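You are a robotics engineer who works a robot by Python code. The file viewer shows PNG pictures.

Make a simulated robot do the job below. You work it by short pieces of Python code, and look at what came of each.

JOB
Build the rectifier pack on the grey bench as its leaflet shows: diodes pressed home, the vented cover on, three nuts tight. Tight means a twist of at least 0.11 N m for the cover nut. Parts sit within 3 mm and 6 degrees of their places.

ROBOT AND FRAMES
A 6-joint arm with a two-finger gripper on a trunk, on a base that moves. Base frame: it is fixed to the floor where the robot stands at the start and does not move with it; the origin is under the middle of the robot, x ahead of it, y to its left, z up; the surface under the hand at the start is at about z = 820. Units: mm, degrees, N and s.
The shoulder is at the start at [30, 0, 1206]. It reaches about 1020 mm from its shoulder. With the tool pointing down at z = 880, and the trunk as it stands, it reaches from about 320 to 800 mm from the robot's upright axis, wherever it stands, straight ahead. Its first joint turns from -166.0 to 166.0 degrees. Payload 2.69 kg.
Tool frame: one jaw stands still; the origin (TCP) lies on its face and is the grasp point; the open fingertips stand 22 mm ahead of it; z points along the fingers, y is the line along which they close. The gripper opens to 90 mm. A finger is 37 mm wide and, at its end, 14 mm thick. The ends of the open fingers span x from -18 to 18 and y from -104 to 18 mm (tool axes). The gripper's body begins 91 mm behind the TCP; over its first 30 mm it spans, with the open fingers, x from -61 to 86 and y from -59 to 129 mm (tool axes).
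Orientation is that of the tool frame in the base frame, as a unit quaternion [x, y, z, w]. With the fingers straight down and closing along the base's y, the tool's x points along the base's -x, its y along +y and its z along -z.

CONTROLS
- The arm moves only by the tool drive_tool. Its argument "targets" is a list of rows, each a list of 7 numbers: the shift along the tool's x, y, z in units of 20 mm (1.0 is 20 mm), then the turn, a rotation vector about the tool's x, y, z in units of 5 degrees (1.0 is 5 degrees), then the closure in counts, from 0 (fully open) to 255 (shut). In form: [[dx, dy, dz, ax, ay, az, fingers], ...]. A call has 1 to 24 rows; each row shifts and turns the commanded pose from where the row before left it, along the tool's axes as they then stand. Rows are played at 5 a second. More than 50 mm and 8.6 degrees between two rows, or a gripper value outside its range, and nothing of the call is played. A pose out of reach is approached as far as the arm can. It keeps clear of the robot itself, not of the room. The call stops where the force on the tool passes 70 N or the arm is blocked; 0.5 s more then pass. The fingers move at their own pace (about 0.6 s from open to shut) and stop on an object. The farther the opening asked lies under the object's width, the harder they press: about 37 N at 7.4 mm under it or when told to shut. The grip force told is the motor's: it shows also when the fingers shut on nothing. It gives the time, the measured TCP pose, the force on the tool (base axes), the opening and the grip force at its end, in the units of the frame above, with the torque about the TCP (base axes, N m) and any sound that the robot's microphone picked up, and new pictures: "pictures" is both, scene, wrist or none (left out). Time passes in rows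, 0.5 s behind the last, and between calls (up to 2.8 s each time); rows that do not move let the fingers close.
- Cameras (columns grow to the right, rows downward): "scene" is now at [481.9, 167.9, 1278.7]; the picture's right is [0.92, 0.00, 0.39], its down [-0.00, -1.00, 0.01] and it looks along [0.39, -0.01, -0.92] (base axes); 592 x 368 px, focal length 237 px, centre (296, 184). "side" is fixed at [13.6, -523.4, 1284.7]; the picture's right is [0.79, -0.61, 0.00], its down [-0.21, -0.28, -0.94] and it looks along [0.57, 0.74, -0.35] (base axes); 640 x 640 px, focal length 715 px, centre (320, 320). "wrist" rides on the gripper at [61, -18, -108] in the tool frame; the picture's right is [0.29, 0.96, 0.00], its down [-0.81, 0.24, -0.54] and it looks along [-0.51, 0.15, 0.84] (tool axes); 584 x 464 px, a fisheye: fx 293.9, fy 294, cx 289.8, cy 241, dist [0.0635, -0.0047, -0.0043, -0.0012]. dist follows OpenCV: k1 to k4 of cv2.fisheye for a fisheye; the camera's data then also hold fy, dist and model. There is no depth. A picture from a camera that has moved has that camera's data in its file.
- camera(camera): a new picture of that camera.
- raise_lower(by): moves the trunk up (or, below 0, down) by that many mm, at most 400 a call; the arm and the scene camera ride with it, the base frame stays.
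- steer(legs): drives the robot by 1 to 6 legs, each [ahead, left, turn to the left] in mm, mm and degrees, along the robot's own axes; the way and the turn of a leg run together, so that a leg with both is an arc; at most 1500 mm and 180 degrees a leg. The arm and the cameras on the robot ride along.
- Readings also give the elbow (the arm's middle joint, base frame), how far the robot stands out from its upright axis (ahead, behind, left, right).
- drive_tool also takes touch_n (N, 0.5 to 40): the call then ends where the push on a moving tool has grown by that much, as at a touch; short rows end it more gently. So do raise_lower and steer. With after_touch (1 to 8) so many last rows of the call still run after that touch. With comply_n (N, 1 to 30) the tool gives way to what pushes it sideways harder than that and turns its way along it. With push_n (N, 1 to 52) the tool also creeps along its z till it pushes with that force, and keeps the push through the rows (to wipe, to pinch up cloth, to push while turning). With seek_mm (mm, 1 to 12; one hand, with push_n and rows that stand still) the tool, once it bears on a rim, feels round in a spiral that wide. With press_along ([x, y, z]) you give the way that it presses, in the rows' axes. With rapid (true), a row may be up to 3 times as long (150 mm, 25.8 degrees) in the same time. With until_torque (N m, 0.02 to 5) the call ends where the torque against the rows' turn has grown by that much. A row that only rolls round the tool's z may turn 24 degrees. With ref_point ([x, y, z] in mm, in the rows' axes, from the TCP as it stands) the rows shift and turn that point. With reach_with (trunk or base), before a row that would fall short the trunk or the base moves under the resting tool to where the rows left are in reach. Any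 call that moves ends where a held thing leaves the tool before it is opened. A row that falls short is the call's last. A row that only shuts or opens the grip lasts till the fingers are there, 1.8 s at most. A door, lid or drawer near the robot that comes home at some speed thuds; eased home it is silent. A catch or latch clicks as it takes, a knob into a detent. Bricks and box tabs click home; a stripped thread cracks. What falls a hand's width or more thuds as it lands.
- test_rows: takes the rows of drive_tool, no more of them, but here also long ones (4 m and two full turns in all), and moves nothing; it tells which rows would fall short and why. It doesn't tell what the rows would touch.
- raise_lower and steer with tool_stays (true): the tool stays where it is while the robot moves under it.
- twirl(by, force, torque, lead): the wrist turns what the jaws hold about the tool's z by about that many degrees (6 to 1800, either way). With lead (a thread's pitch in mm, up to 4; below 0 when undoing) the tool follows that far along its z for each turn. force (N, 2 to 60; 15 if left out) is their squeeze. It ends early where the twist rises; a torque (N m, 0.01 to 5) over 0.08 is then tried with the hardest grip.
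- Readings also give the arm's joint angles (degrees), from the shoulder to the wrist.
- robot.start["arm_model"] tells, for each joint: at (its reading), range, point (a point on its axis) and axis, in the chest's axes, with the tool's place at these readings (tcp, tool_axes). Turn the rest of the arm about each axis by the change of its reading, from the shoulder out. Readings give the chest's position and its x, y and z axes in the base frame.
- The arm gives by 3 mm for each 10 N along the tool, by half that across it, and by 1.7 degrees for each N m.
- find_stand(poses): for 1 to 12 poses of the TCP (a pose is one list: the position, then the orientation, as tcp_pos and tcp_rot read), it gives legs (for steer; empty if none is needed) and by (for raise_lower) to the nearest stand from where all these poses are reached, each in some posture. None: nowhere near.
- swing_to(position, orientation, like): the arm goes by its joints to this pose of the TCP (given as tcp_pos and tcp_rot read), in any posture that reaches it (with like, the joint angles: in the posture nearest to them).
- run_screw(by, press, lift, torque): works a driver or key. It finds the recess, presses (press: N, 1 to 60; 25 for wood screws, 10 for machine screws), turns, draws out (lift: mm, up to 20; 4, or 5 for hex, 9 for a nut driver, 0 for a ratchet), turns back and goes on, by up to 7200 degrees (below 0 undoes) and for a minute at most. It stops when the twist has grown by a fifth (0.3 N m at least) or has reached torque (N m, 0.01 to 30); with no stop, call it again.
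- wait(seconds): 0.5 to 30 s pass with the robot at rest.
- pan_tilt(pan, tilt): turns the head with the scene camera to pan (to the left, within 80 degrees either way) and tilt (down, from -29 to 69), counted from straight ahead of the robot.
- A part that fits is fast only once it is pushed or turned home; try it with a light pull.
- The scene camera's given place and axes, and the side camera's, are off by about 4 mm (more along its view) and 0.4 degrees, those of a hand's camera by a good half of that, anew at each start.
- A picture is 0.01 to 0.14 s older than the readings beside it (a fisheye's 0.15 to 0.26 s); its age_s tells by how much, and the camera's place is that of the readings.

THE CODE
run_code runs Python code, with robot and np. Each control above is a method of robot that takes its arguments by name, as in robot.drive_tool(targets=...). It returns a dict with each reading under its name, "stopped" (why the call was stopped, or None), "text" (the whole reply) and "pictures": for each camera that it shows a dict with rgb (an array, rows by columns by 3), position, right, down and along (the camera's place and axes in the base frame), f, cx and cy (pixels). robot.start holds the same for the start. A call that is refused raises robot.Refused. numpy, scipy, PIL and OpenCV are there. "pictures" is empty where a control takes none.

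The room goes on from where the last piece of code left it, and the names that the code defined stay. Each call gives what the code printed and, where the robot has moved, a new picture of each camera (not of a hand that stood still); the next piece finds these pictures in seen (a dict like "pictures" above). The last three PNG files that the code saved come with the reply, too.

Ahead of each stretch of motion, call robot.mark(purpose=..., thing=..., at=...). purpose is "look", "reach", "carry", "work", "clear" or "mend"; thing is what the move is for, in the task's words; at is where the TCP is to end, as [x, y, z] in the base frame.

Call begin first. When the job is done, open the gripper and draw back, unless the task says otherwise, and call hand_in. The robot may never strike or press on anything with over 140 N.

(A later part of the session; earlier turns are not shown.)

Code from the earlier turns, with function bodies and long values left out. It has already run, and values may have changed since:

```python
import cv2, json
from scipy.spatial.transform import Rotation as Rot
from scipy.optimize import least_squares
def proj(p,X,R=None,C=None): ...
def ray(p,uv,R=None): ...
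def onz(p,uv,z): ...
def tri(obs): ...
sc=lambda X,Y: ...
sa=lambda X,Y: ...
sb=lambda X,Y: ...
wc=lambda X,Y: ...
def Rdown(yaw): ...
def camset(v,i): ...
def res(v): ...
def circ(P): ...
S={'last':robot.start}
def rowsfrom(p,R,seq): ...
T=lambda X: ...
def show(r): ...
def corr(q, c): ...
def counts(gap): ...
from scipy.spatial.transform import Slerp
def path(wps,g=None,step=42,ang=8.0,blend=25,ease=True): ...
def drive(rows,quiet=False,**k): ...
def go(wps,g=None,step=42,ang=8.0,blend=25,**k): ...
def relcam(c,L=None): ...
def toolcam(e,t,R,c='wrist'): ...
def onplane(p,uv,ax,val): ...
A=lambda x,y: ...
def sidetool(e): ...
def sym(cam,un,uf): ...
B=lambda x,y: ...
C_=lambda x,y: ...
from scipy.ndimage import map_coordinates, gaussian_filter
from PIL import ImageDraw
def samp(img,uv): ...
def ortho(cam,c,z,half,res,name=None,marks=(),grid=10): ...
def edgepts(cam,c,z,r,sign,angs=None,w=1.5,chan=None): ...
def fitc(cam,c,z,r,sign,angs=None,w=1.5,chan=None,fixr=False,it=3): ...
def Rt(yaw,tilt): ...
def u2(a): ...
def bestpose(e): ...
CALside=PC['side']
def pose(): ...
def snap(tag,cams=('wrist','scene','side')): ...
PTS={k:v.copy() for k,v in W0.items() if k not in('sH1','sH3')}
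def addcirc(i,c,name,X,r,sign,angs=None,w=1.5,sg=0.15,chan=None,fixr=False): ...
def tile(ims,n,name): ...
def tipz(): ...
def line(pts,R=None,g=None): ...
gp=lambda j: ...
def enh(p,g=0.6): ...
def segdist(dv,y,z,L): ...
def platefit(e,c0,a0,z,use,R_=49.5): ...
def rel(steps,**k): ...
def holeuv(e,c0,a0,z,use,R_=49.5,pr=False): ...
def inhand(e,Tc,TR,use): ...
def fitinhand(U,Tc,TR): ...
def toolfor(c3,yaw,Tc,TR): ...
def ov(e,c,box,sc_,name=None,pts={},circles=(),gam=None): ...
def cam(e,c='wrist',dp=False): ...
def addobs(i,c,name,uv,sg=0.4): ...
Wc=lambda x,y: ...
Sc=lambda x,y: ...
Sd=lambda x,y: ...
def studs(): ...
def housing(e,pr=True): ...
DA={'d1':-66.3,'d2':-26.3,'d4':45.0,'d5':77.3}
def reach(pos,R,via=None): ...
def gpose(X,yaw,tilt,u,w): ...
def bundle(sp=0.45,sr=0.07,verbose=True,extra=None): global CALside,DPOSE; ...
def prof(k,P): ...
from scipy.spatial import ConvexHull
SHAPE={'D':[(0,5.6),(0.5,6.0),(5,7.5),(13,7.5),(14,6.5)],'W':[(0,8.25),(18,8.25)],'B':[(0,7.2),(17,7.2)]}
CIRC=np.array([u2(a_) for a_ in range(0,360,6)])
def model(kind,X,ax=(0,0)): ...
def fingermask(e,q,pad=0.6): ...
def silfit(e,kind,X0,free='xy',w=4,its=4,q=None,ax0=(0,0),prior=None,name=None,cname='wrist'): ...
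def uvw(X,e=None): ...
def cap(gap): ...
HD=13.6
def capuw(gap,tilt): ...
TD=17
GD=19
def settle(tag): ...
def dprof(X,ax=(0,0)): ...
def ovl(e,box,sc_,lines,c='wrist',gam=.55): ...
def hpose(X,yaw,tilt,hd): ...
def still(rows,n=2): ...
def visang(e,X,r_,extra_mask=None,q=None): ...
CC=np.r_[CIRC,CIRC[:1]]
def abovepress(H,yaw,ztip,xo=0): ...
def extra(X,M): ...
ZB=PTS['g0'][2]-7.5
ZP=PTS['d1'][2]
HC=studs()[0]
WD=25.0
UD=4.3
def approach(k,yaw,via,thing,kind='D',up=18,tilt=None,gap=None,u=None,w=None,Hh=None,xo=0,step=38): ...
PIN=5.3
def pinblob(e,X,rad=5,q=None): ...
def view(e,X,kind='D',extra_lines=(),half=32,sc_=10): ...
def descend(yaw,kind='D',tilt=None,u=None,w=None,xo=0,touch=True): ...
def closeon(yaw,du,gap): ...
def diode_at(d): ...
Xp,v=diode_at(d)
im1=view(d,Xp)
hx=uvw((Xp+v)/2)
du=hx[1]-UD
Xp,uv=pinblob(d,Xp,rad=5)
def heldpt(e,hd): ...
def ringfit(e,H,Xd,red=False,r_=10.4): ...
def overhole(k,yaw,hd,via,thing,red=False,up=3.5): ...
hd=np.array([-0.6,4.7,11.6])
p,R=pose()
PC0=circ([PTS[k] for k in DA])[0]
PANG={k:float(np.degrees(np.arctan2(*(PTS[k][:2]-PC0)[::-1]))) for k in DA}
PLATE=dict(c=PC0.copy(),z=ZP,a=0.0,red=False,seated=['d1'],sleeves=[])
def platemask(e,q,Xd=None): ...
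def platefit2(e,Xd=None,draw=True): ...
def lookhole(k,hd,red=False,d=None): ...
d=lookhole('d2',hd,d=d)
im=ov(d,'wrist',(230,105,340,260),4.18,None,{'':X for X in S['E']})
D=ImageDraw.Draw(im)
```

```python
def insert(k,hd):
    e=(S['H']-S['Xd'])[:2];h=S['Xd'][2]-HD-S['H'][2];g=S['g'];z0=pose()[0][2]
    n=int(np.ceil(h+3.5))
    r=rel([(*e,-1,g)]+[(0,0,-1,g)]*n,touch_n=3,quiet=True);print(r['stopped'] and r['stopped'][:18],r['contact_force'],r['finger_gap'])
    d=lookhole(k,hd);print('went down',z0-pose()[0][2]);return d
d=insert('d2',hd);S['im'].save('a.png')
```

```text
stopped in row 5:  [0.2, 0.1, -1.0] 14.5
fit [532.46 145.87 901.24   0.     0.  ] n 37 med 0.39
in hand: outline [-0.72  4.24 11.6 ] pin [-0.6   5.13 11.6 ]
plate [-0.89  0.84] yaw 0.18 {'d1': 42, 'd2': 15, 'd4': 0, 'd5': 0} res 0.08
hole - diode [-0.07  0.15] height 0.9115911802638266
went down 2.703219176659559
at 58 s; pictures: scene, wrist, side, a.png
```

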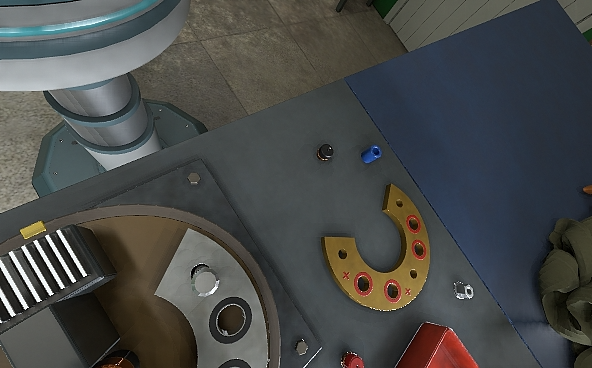

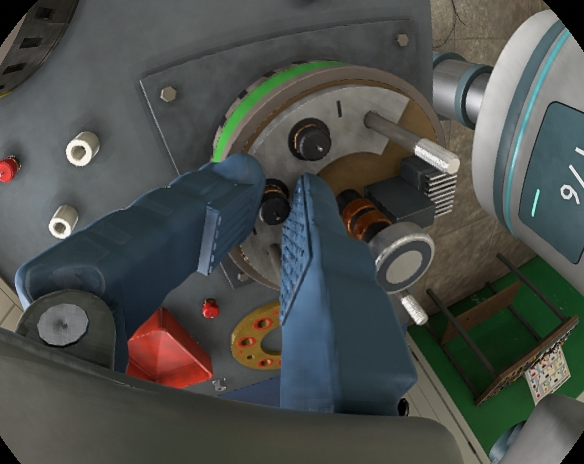

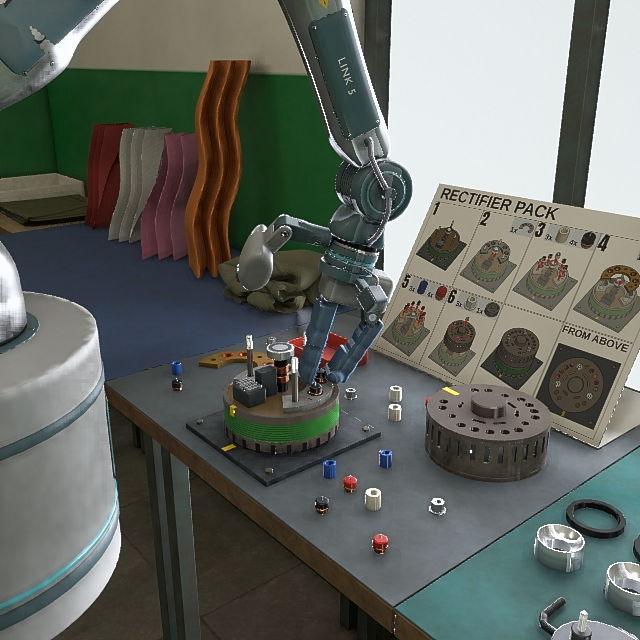

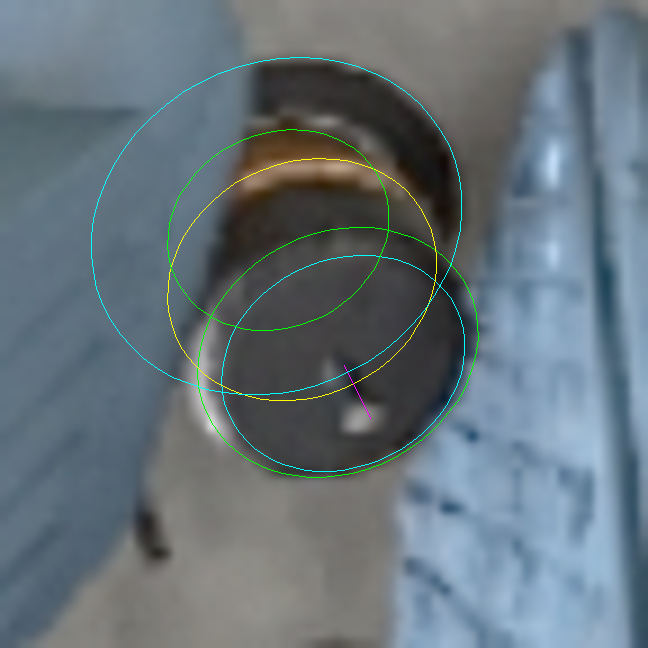

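```python
def release_over(k,yaw,thing,xo=0):
    g=counts(17.5);H=S['H'];p,R=pose();pg,Rg=abovepress(H,yaw,H[2]+HD+8.5,xo)
    robot.mark(purpose='work',thing=thing,at=[float(x) for x in pg-[0,0,9]])
    rows=rowsfrom(p,R,[(p,R,g),(p,R,g),(p,R,g),(p+[0,0,11],R,g),(p+[0,0,23],R,g),((p+pg)/2+[0,0,12],Rt(yaw,8.5),g),(pg,Rg,g)])
    drive(still(rows),quiet=True);d=snap('overPress'+k)
    H=platefit2(d,np.r_[H[:2],H[2]+HD])[k];S['H']=H;print('hole in hand frame',uvw(H))
    u=proj(CALside,H+[0,0,8])[0].astype(int)
    tile([view(d,H+[0,0,HD],extra_lines=[H+10.4*CC],half=36,sc_=9),ov(d,'side',(u[0]-27,u[1]-30,u[0]+27,u[1]+24),12,gam=.7)],2,'a.png');return d
def press(k,yaw,xo=0):
    H=S['H'];pg,Rg=abovepress(H,yaw,0,xo);p,R=pose();dxy=(pg-p)[:2];g=S['g']
    r=rel([(*dxy,-0.7,g)]+[(0,0,-1.5,g)]*14,touch_n=20,quiet=True);d=snap('pressed'+k)
    print([l for l in r['text'].split('\n') if 'heard' in l],r['stopped'] and r['stopped'][:18],'TCP over plate',pose()[0][2]-H[2],'(first diode 38.8)');return d
d=release_over('d2',63,'black diode')
```

```text
Traceback (most recent call last):
  File "code67", line 14, in <module>
    d=release_over('d2',63,'black diode')
  File "code67", line 6, in release_over
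    drive(still(rows),quiet=True);d=snap('overPress'+k)
    ~~~~~^^^^^^^^^^^^^^^^^^^^^^^^
  File "code9", line 33, in drive
    r=robot.drive_tool(targets=rows[:n],**k);S['last']=r;S['g']=rows[n-1][6];rows=rows[n:]
Refused: row 6 steps farther than a row can; nothing moved
at 58 s; pictures: scene, wrist, side
```

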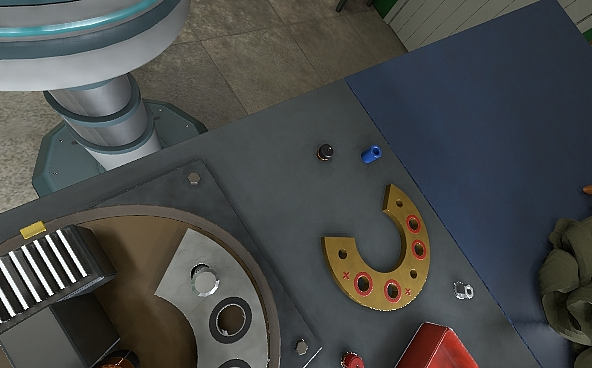

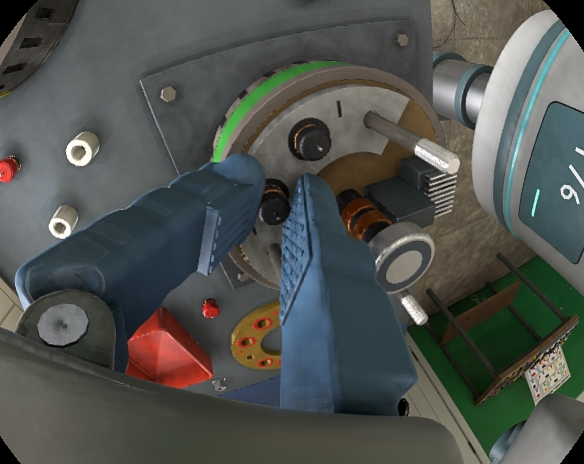

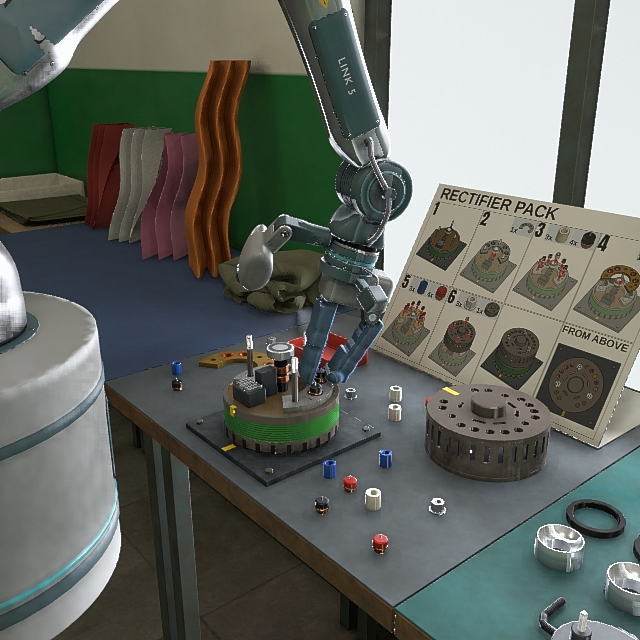

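```python
def release_over(k,yaw,thing,xo=0):
    g=counts(17.5);H=S['H'];p,R=pose();pg,Rg=abovepress(H,yaw,H[2]+HD+8.5,xo);p2=p+[0,0,23]
    robot.mark(purpose='work',thing=thing,at=[float(x) for x in pg-[0,0,9]])
    rows=rowsfrom(p,R,[(p,R,g),(p,R,g),(p,R,g),(p+[0,0,11],R,g),(p2,R,g),(p2+(pg-p2)*.38,Rt(yaw,10.5),g),(p2+(pg-p2)*.76,Rt(yaw,4),g),(pg,Rg,g)])
    drive(still(rows),quiet=True);d=snap('overPress'+k)
    H=platefit2(d,np.r_[H[:2],H[2]+HD])[k];S['H']=H;print('hole in hand frame',uvw(H))
    u=proj(CALside,H+[0,0,8])[0].astype(int)
    tile([view(d,H+[0,0,HD],extra_lines=[H+10.4*CC],half=36,sc_=9),ov(d,'side',(u[0]-27,u[1]-30,u[0]+27,u[1]+24),12,gam=.7)],2,'a.png');return d
d=release_over('d2',63,'black diode')
```

```text
plate [0.31 0.62] yaw 0.4 {'d1': 44, 'd2': 29, 'd4': 0, 'd5': 0} res 0.06
hole in hand frame [-0.65 -1.49 48.22]
at 60 s; pictures: scene, wrist, side, a.png
```

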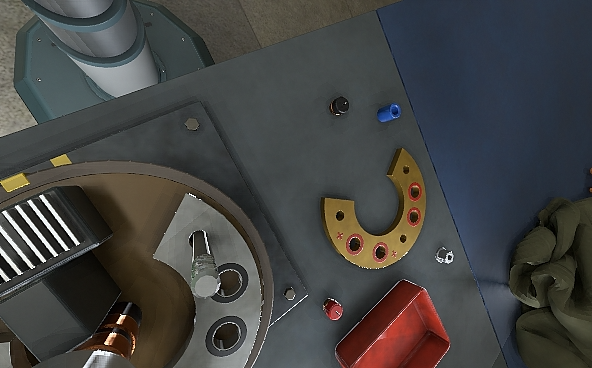

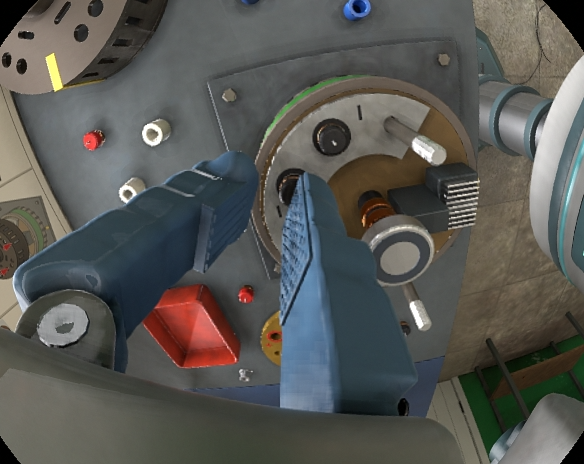

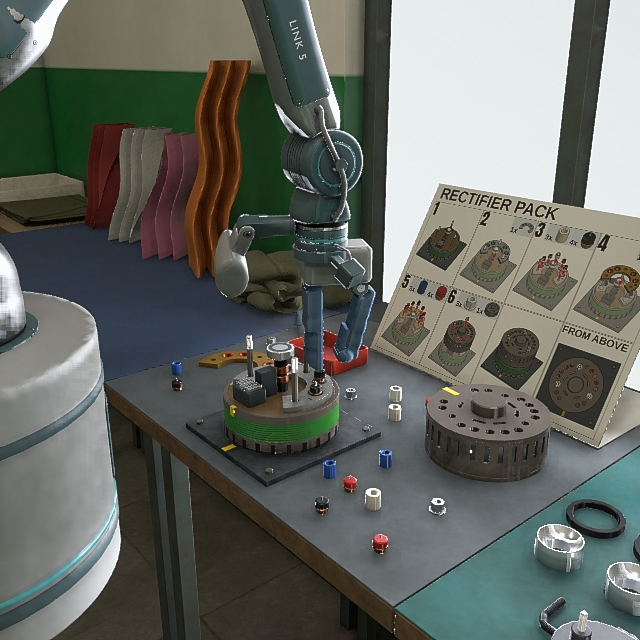

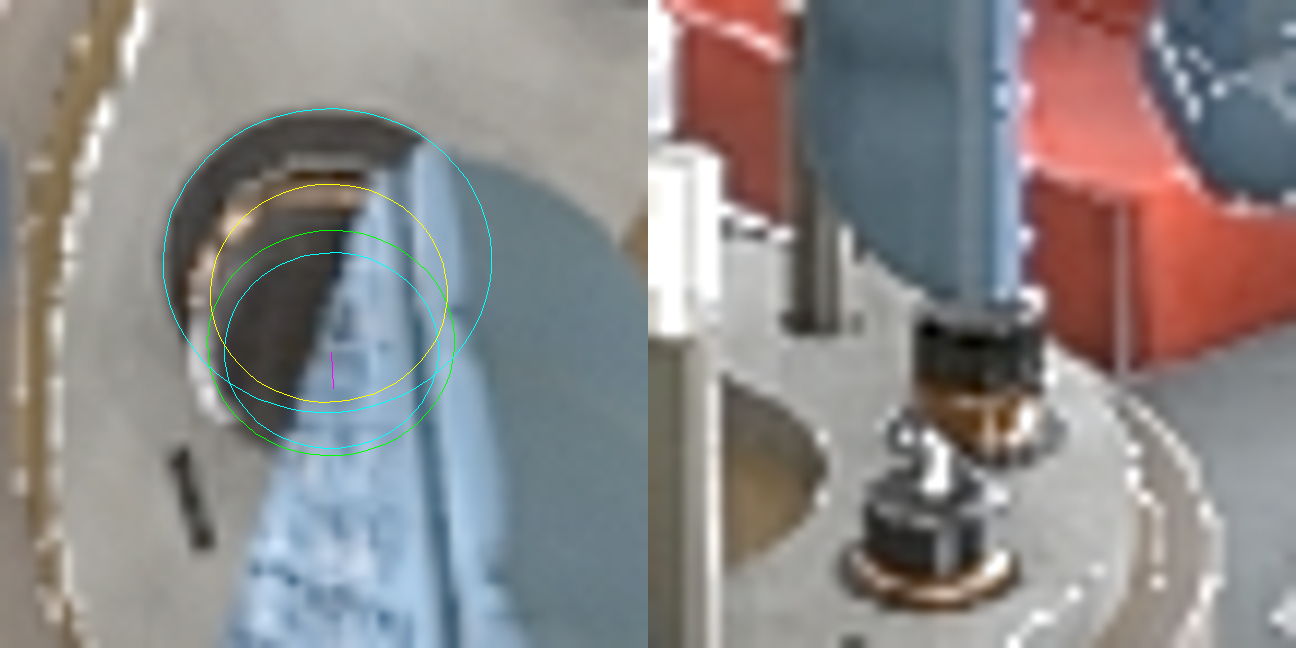

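```python
d=press('d2',63)
u=proj(CALside,S['H']+[0,0,8])[0].astype(int);im0=ov(d,'side',(u[0]-27,u[1]-30,u[0]+27,u[1]+24),12,gam=.7);im0.save('a.png')
```

```text
['heard: snap'] stopped in row 12: TCP over plate 38.96466511522624 (first diode 38.8)
at 63 s; pictures: scene, wrist, side, a.png
```

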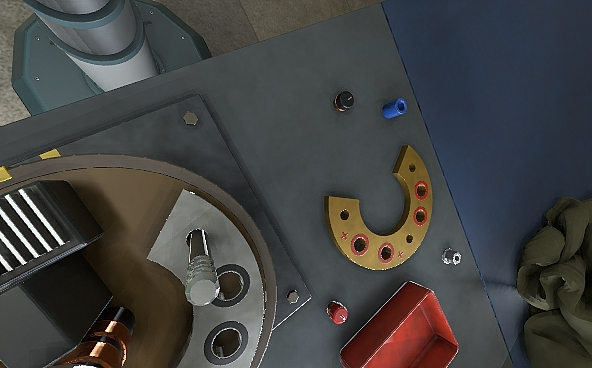

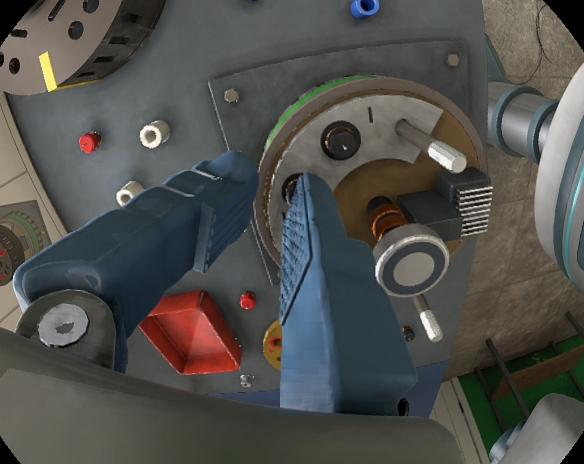

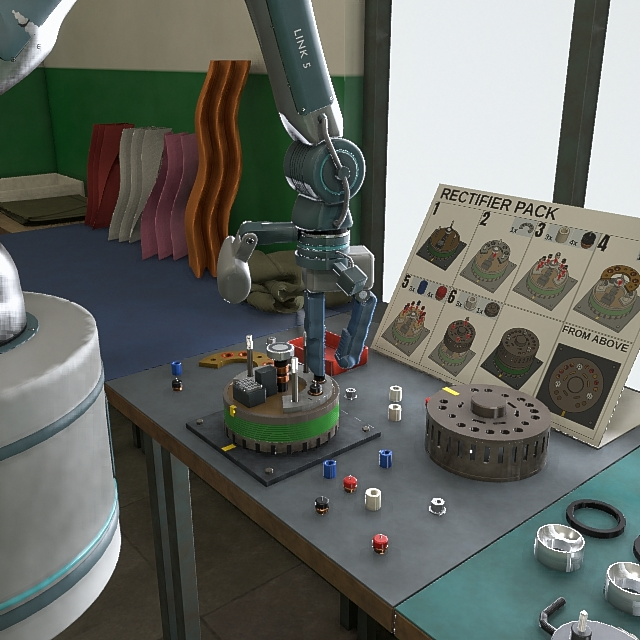

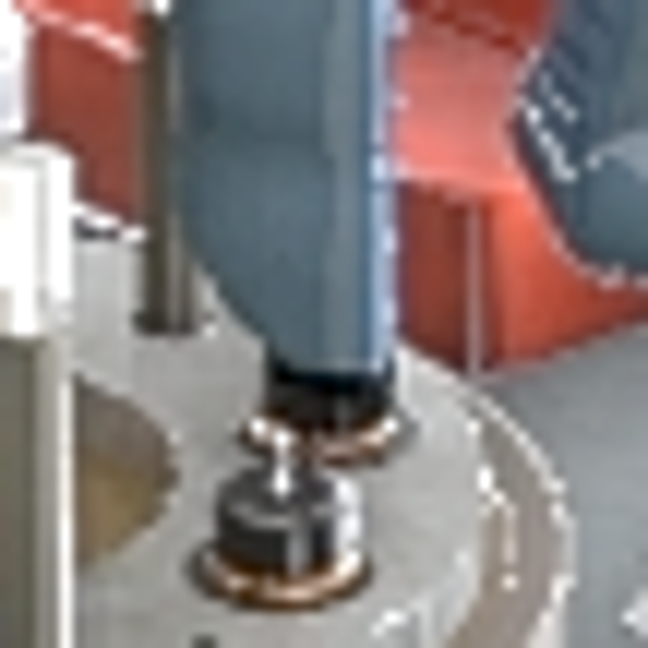

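```python
PLATE['seated']=['d1','d2']
BENCH={k:('D' if k[0] in 'KR' else k[0]) for k in PTS if len(k)==2 and k[0] in 'KRWBN' and k[1].isdigit() and k not in('K2','K3')}
RAD={'D':7.6,'W':8.4,'B':7.3,'N':9};HGT={'D':19,'W':18,'B':17,'N':11}
def handpts(gap):
    P=[]
    for x in np.linspace(-17,17,9):
        for z in np.arange(-91,25.1,2.5):P+=[(x,0,z),(x,14 if z>-25 else 24,z)]
        for y in np.arange(0,14.1,2):P.append((x,y,25))
    for x in(-17,17):
        for z in np.arange(-91,25.1,2.5):
            for y in np.arange(0,14.1 if z>-25 else 24.1,3.5):P.append((x,y,z))
    c=cap(gap)+[0,0,2];pv=np.array([0,-47.5,-81.3]);ax=(c-pv)/np.linalg.norm(c-pv);nn=np.array([0,-ax[2],ax[1]]);nn=nn if nn[1]<0 else -nn
    sp=np.random.RandomState(0).randn(250,3);sp/=np.linalg.norm(sp,axis=1)[:,None]
    for x in(-11.3,0,11.3):P+=list(c+[x,0,0]+10.5*sp)
    for l in np.arange(0,92.1,2.5):
        for x in np.linspace(-15,15,7):P+=[pv+ax*l+nn*(16 if l>60 else 22)+[x,0,0],pv+ax*l-nn*(10 if l>55 else 2)+[x,0,0]]
        for t in np.arange(-8,17,4):P+=[pv+ax*l+nn*t+[x,0,0] for x in(-15,15)]
    for x in np.arange(-28,29,7):
        for y in np.arange(-60,32,7):P+=[(x,y,-91),(x,y,-150)]
    for x in np.arange(45,87,7):
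        for y in np.arange(-38,3,7):P+=[(x,y,-93),(x,y,-125)]
    for x in np.arange(-62,0,8):
        for y in np.arange(90,140,8):P+=[(x,y,-68),(x,y,-110),(x,y,-150)]
    return np.array(P,float)
def obstacles(skip=()):
    O_={k:(PTS[k][:2],RAD[t],ZB,ZB+HGT[t]) for k,t in BENCH.items() if k not in skip}
    O_['housing']=(HC,74.5,ZB,879.3);O_['bearing']=(HC,17.7,927,938.3);O_['shaft']=(HC,9.5,879,927)
    for k in('SR','SF','SL'):
        if k not in skip:O_[k]=(PTS[k][:2],4,879,942.7)
    for j,(rr,h,a) in enumerate([(r_,917,8) for r_ in(14,22,30)]):O_[f'brush{j}']=(HC+rr*u2(182)[:2],a+1.5,879,h)
    for j,(rr,t) in enumerate([(r_,t) for r_ in(42,56) for t in(-11,0,11)]):O_[f'reg{j}']=(HC+rr*u2(182)[:2]+t*u2(92)[:2],9,879,903)
    if S.get('cover',True):O_['cover']=(np.array([665.,-24]),73,ZB,874);O_['knob']=(np.array([665.,-24]),20,ZB,886)
    O_.update(S.get('more',{}));return O_
def clear(pos,R,gap,skip=(),n=3):
    P=np.array(pos)+R.apply(handpts(gap));out=[]
    for k,(c,r_,z0,z1) in obstacles(skip).items():
        a=np.hypot(*(P[:,:2]-c).T)-r_;b_=np.maximum(z0-P[:,2],P[:,2]-z1)
        out.append((float(np.where((a>0)|(b_>0),np.hypot(np.maximum(a,0),np.maximum(b_,0)),np.maximum(a,b_)).min()),k))
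    m=(P[:,1]>-120)&(P[:,1]<308)&(P[:,2]<1085)
    if m.any():out.append((float(((766-0.021*(P[m,1]-302)+(P[m,2]-820)*0.574-P[m,0])*0.867).min()),'leaflet'))
    return [(round(a,1),k) for a,k in sorted(out)[:n]]
for y in(120,130,135,140,150):
    pg,Rg=hpose(np.r_[PTS['K1'][:2],ZB],y,TD,(0,5,WD));print('K1',y,clear(pg,Rg,19,['K1']),reach(pg,Rg)[:70])
for y in(140,160,170):
    pg,Rg=hpose(np.r_[PTS['K4'][:2],ZB],y,TD,(0,5,WD));print('K4',y,clear(pg,Rg,19,['K4']),reach(pg,Rg)[:70])
pg,Rg=hpose(PTS['d4'],135,TD,(0,4.6,WD));print('d4',clear(pg,Rg,18,['housing']),reach(pg,Rg))
S['more']={'d4':(PTS['d4'][:2],7.6,ZP,ZP+8.6)}
for y,xo in[(167,0),(167,2),(160,0),(160,2),(167,-2),(160,-2)]:
    pg,Rg=hpose(PTS['d5'],y,TD,(xo,4.6,WD));print('d5',y,xo,clear(pg,Rg,18,['housing']),reach(pg,Rg)[:40])
S['more']={}
```

```text
K1 120 [(-1.2, 'R2'), (11.4, 'B1'), (19.4, 'W1')] every row is in reach
K1 130 [(0.8, 'R2'), (12.6, 'B1'), (22.7, 'W1')] every row is in reach
K1 135 [(4.2, 'R2'), (12.8, 'B1'), (24.7, 'W1')] every row is in reach
K1 140 [(7.9, 'R2'), (12.6, 'B1'), (26.7, 'W1')] every row is in reach
K1 150 [(11.4, 'B1'), (12.1, 'R2'), (28.0, 'housing')] every row is in reach
K4 140 [(6.3, 'B3'), (103.2, 'housing'), (124.4, 'SL')] every row is in reach
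K4 160 [(7.6, 'B3'), (87.3, 'SL'), (89.8, 'housing')] every row is in reach
K4 170 [(5.8, 'B3'), (67.5, 'SL'), (79.3, 'housing')] every row is in reach
d4 [(4.7, 'SF'), (6.9, 'housing'), (12.9, 'bearing')] every row is in reach
d5 167 0 [(2.2, 'd4'), (5.8, 'SL'), (6.9, 'housing')] every row is in reach
d5 167 2 [(3.8, 'SL'), (4.1, 'd4'), (6.9, 'housing')] every row is in reach
d5 160 0 [(3.9, 'd4'), (4.7, 'SL'), (6.9, 'housing')] every row is in reach
d5 160 2 [(2.7, 'SL'), (5.7, 'd4'), (6.9, 'housing')] every row is in reach
d5 167 -2 [(0.3, 'd4'), (6.9, 'housing'), (7.8, 'SL')] every row is in reach
d5 160 -2 [(2.2, 'd4'), (6.7, 'SL'), (6.9, 'housing')] every row is in reach
at 63 s; pictures: scene, wrist, side
```

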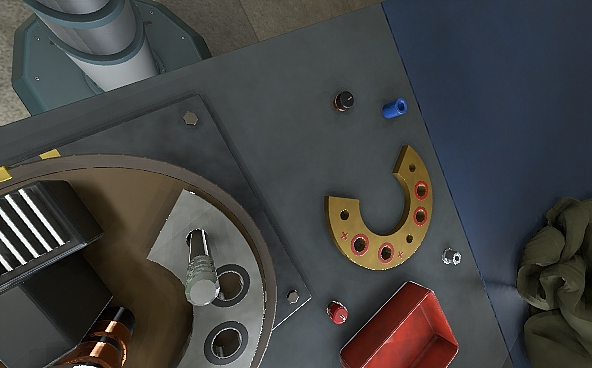

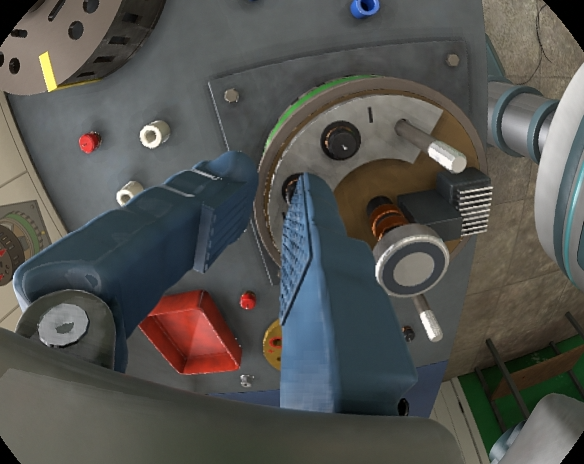

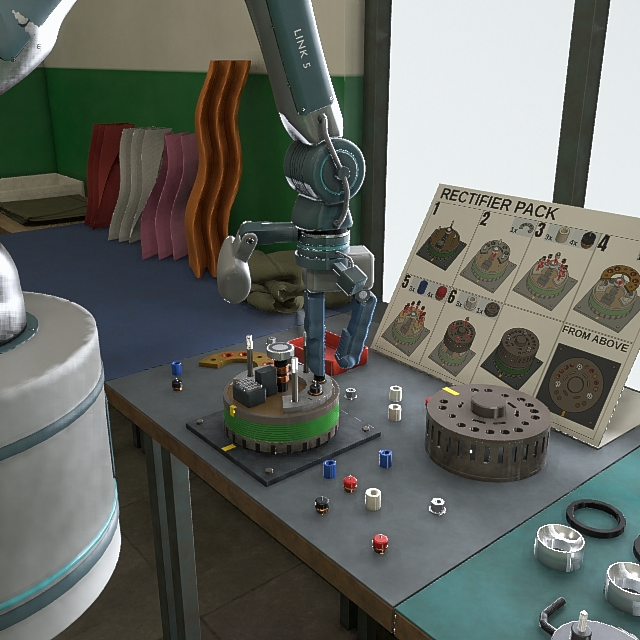

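```python
def play(rows):
    p,R=pose();out=[]
    for r_ in rows:
        p=p+R.apply(np.array(r_[:3])*20);R=R*Rot.from_rotvec(np.radians(np.array(r_[3:6])*5));out.append((p,R))
    return out
def check(rows,gap,skip=(),first=0,last=0,need=3):
    Ps=[pose()]+play(rows);worst=[]
    for j in range(first,len(Ps)-1-last):
        sl=Slerp([0,1],Rot.concatenate([Ps[j][1],Ps[j+1][1]]))
        for t in(.33,.66,1):worst.append((*clear(Ps[j][0]*(1-t)+Ps[j+1][0]*t,sl(t),gap,skip,1)[0],j))
    w=min(worst);tx=robot.test_rows(targets=rows[:24])['text'];print('rows',len(rows),'least clearance',w,tx[:200])
    assert w[0]>=need and tx.startswith('every row')
def approach(k,yaw,via,thing,kind='D',up=18,tilt=None,gap=None,u=None,w=None,Hh=None,xo=0,step=38,skip=(),fit=True):
    tilt=TD if tilt is None else tilt;gap=GD if gap is None else gap;u=UD+0.8 if u is None else u;w=WD if w is None else w;Hh=Hh or SHAPE[kind][-1][0]
    pg,Rg=hpose(np.r_[PTS[k][:2],ZB],yaw,tilt,(xo,u,w))
    rows=still(path(via+[(pg+[0,0,up+28],Rg),(pg+[0,0,up],Rg)],counts(gap),step=step,blend=22));check(rows,gap,[k,*skip])
    robot.mark(purpose='reach',thing=thing,at=[float(x) for x in pg])
    r=drive(rows,quiet=True)
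    if r['stopped']:show(r)
    d=snap('pre'+k)
    if fit:v=silfit(d,kind,np.r_[PTS[k][:2],ZB+Hh]);print('offset from plan',uvw(v)-[xo,u,w+up-Hh]);S['v']=v[:3]
    return d
p,R=pose()
d=approach('K1',140,[(p+[8,-6,45],R),((500,50,965),Rt(110,8))],'black diode');S['im'].save('a.png');print(pinblob(d,S['v'])[0],S['last']['joint angles'])
```

```text
rows 15 least clearance (9.5, 'R2', 12) every row is in reach
fit [420.52  -2.17 830.88   0.     0.  ] n 45 med 0.21
offset from plan [-1.89 -0.23  0.57]
[421.86  -2.32 830.88] [25.4, 45.6, 0.0, 131.5, -68.8, 17.7, -97.1]
at 66 s; pictures: scene, wrist, side, a.png
```

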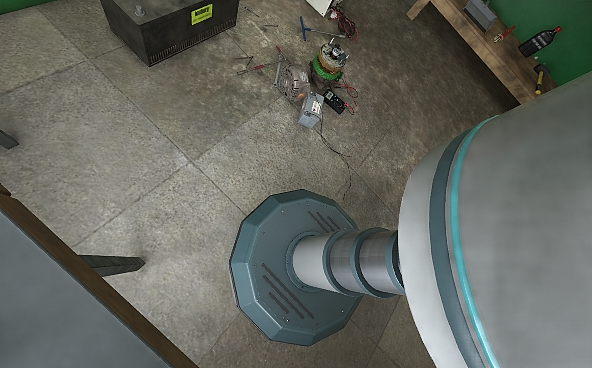

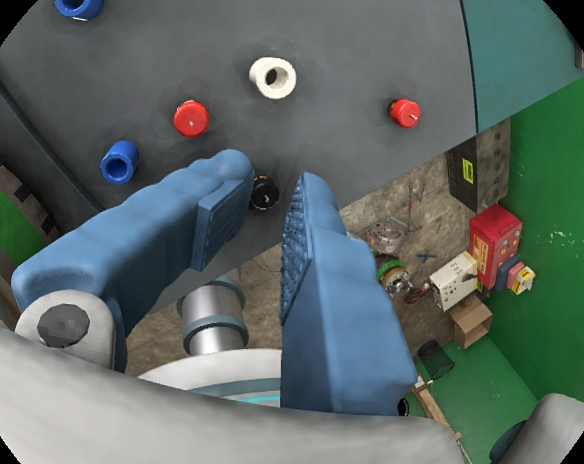

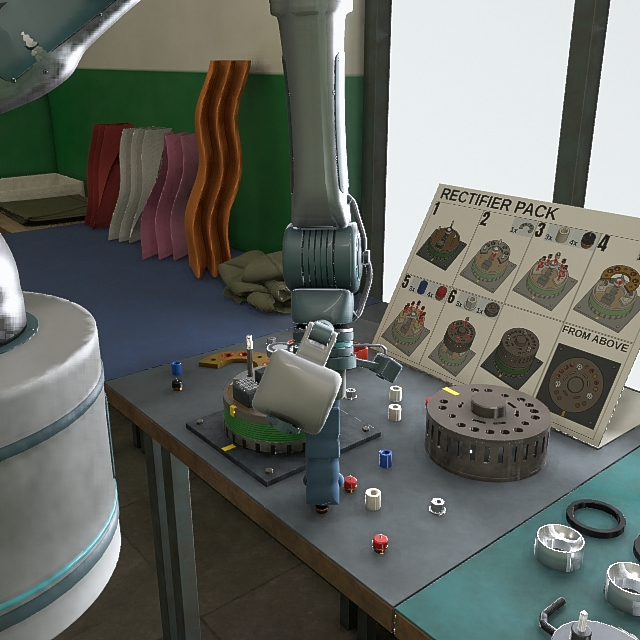

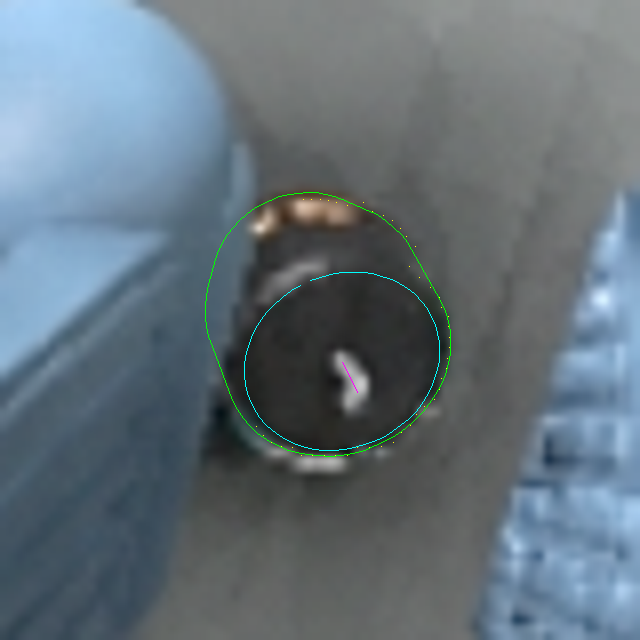

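```python
def pickD(yaw,xo=0):
    d=descend(yaw,xo=xo);v=silfit(d,'D',np.r_[S['v'][:2],ZB+HD],w=3)[:3];im1=S['im'];hx=uvw(v);print('before closing',hx);du=hx[1]-UD+0.15
    if abs(du)>2.3: im1.save('a.png');raise RuntimeError('check')
    d=closeon(yaw,du,11.6);hd=np.array([hx[0],4.55,11.6]);v=silfit(d,'D',heldpt(d,hd),w=1.6,prior=[.7,.7,1,1,1])[:3];print('in hand',uvw(v));hd=(hd+uvw(v))/2
    tile([im1,view(d,heldpt(d,hd))],2,'a.png');return d,hd
d,hd=pickD(140)
```

```text
stopped in row 7: th [-0.7, 0.4, 0.1] [0.01, -0.03, -0.02] dz -0.18053438704816926
fit [421.29  -1.32 830.88   0.     0.  ] n 55 med 0.59
before closing [ 0.03  4.78 11.7 ]
gap 14.3 grip 11.3 [0.9, 0.4, 0.3] None
fit [420.18  -1.9  831.31   0.     0.  ] n 30 med 0.29
in hand [-0.28  4.26 11.6 ]
at 70 s; pictures: scene, wrist, side, a.png
```

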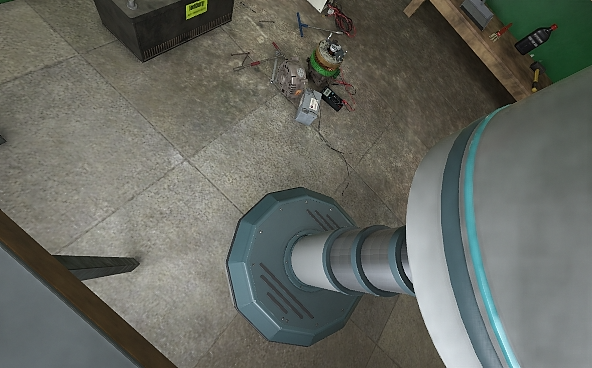

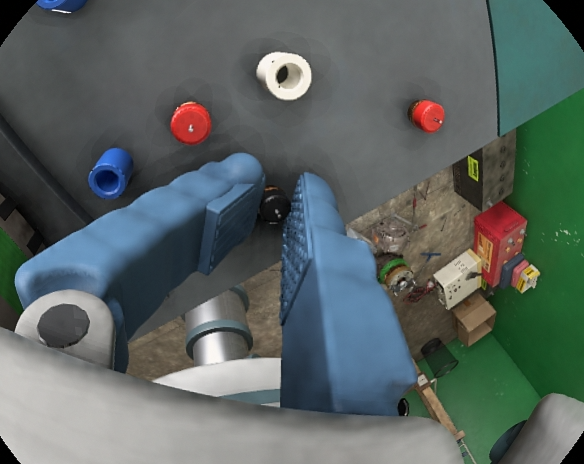

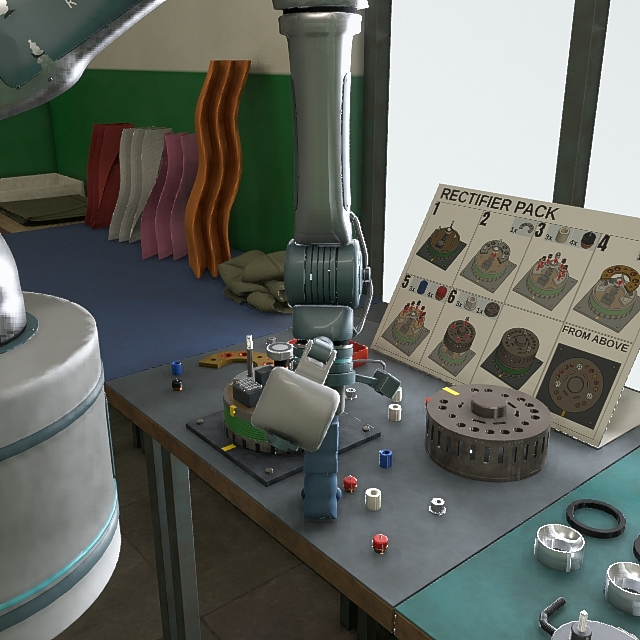

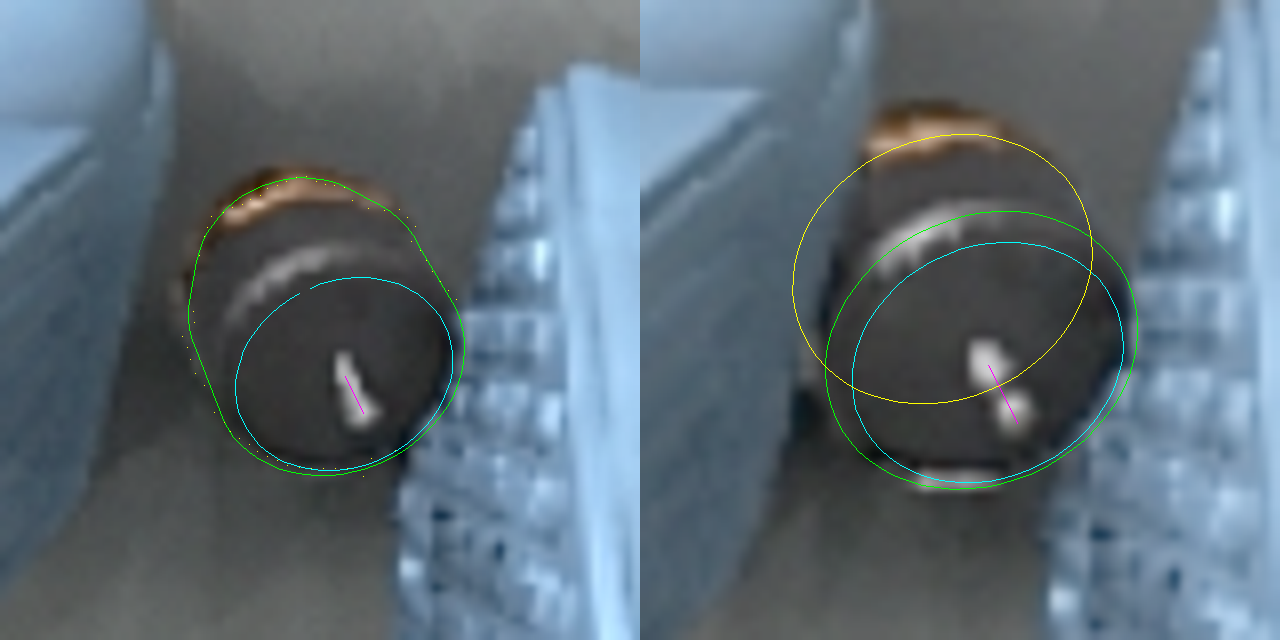

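```python
def overhole(k,yaw,hd,via,thing,up=3.5,hi=22):
    H=np.r_[PLATE['c'],PLATE['z']]+50*u2(PANG[k]+PLATE['a']);pg,Rg=hpose(H+[0,0,HD+up],yaw,TD,hd)
    rows=still(path(via(pg,Rg)+[(pg+[0,0,hi],Rg),(pg,Rg)],S['g'],step=36,blend=22));check(rows,14.5,need=2.5)
    robot.mark(purpose='carry',thing=thing,at=[float(x) for x in pg-[0,0,up]])
    r=drive(rows,quiet=True);print(r['stopped'],r['finger_gap'],r['joint angles'])
    return lookhole(k,hd)
del BENCH['K1'];hd=np.array([0.65,4.5,11.6]);p,R=pose()
d=overhole('d4',135,hd,lambda pg,Rg:[(p+[-3,-5,60],R),((455,60,985),R),(pg+[0,-15,75],Rg)],'black diode',hi=45);S['im'].save('a.png')
```

```text
rows 14 least clearance (4.1, 'SF', 10) every row is in reach
None 13.7 [-5.3, 40.7, 0.0, 121.4, -20.8, 32.6, -111.1]
fit [523.3  203.8  902.72   0.     0.  ] n 30 med 0.25
in hand: outline [ 0.65  4.61 11.6 ] pin [ 2.    6.19 11.6 ]
plate [-0.82  1.05] yaw 0.16 {'d1': 39, 'd2': 39, 'd4': 15, 'd5': 16} res 0.1
hole - diode [-0.31 -0.59] height 2.3913712342579174
at 74 s; pictures: scene, wrist, side, a.png
```

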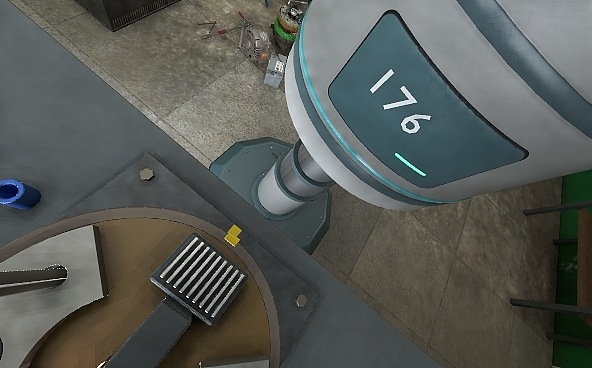

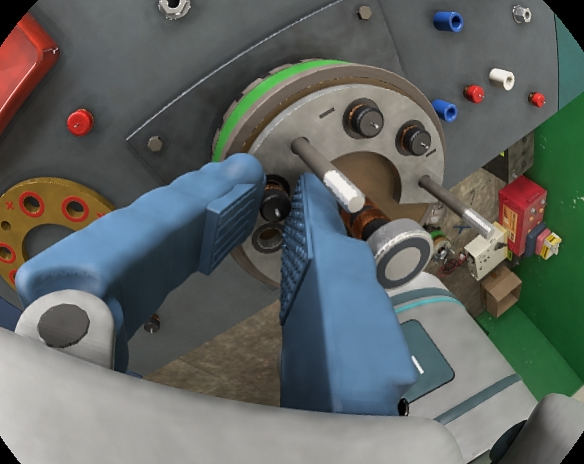

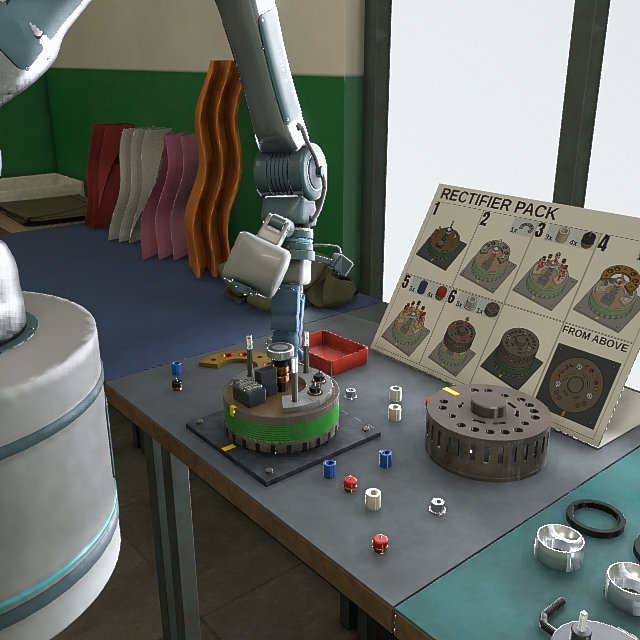

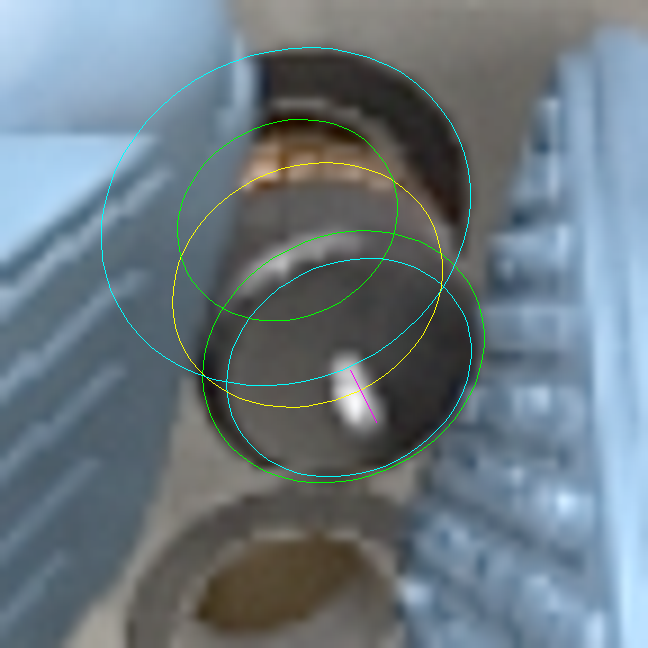

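```python
hd=np.array([0.9,4.55,11.6]);S['Xd']=heldpt(d,hd)
d=insert('d4',hd);tile([S['im'],ov(d,'wrist',(240,165,312,237),9,gam=.6)],2,'a.png')
```

```text
stopped in row 4:  [0.5, 0.8, -0.6] 13.7
fit [523.93 202.16 901.56   0.     0.  ] n 30 med 0.34
in hand: outline [ 0.84  4.35 11.6 ] pin [ 2.07  6.11 11.6 ]
plate [-0.64 -0.07] yaw -0.28 {'d1': 41, 'd2': 40, 'd4': 15, 'd5': 19} res 0.1
hole - diode [-0.63 -0.43] height 1.2315023036102275
went down 1.15986893064769
at 75 s; pictures: scene, wrist, side, a.png
```

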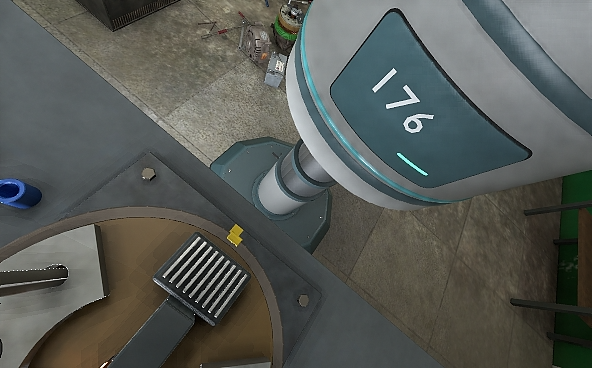

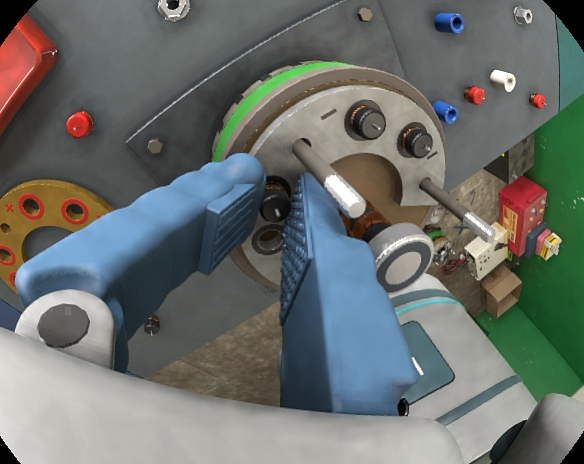

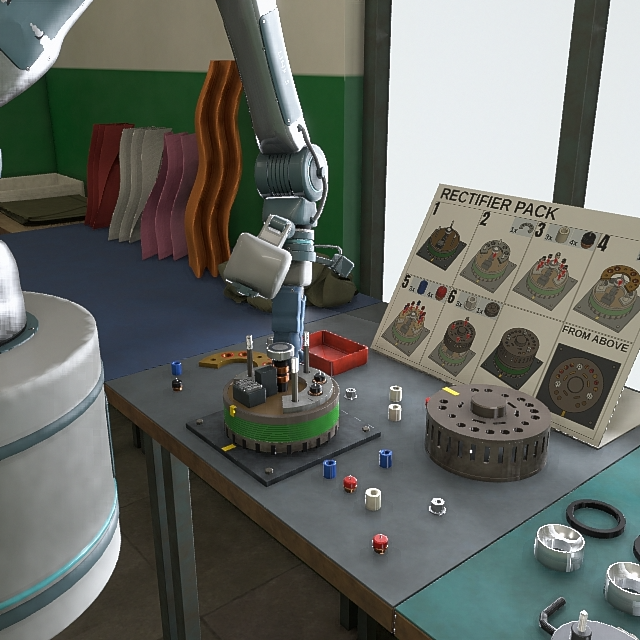

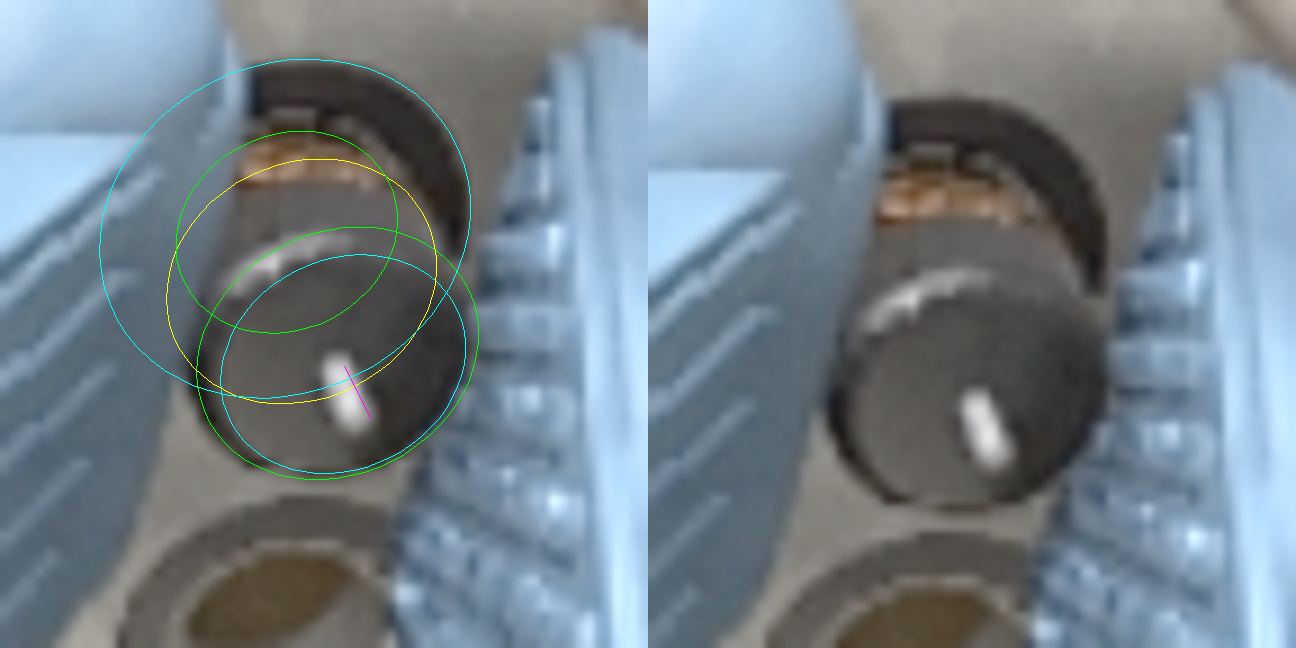

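```python
g=S['g'];z0=pose()[0][2]
r=rel([(-0.65,-0.5,0.3,g),(0,0,0,g)]+[(0,0,-0.8,g)]*5,touch_n=3,quiet=True);print(r['stopped'] and r['stopped'][:18])
d=lookhole('d4',hd);print(z0-pose()[0][2]);S['im'].save('a.png')
```

```text
stopped in row 4: 
fit [523.76 202.39 902.2    0.     0.  ] n 30 med 0.54
in hand: outline [ 0.82  4.42 11.6 ] pin [ 2.03  6.18 11.6 ]
plate [-0.43  0.07] yaw -0.02 {'d1': 40, 'd2': 40, 'd4': 15, 'd5': 18} res 0.05
hole - diode [-0.39 -0.32] height 1.8716362784581406
-0.6401339748479131
at 76 s; pictures: scene, wrist, side, a.png
```

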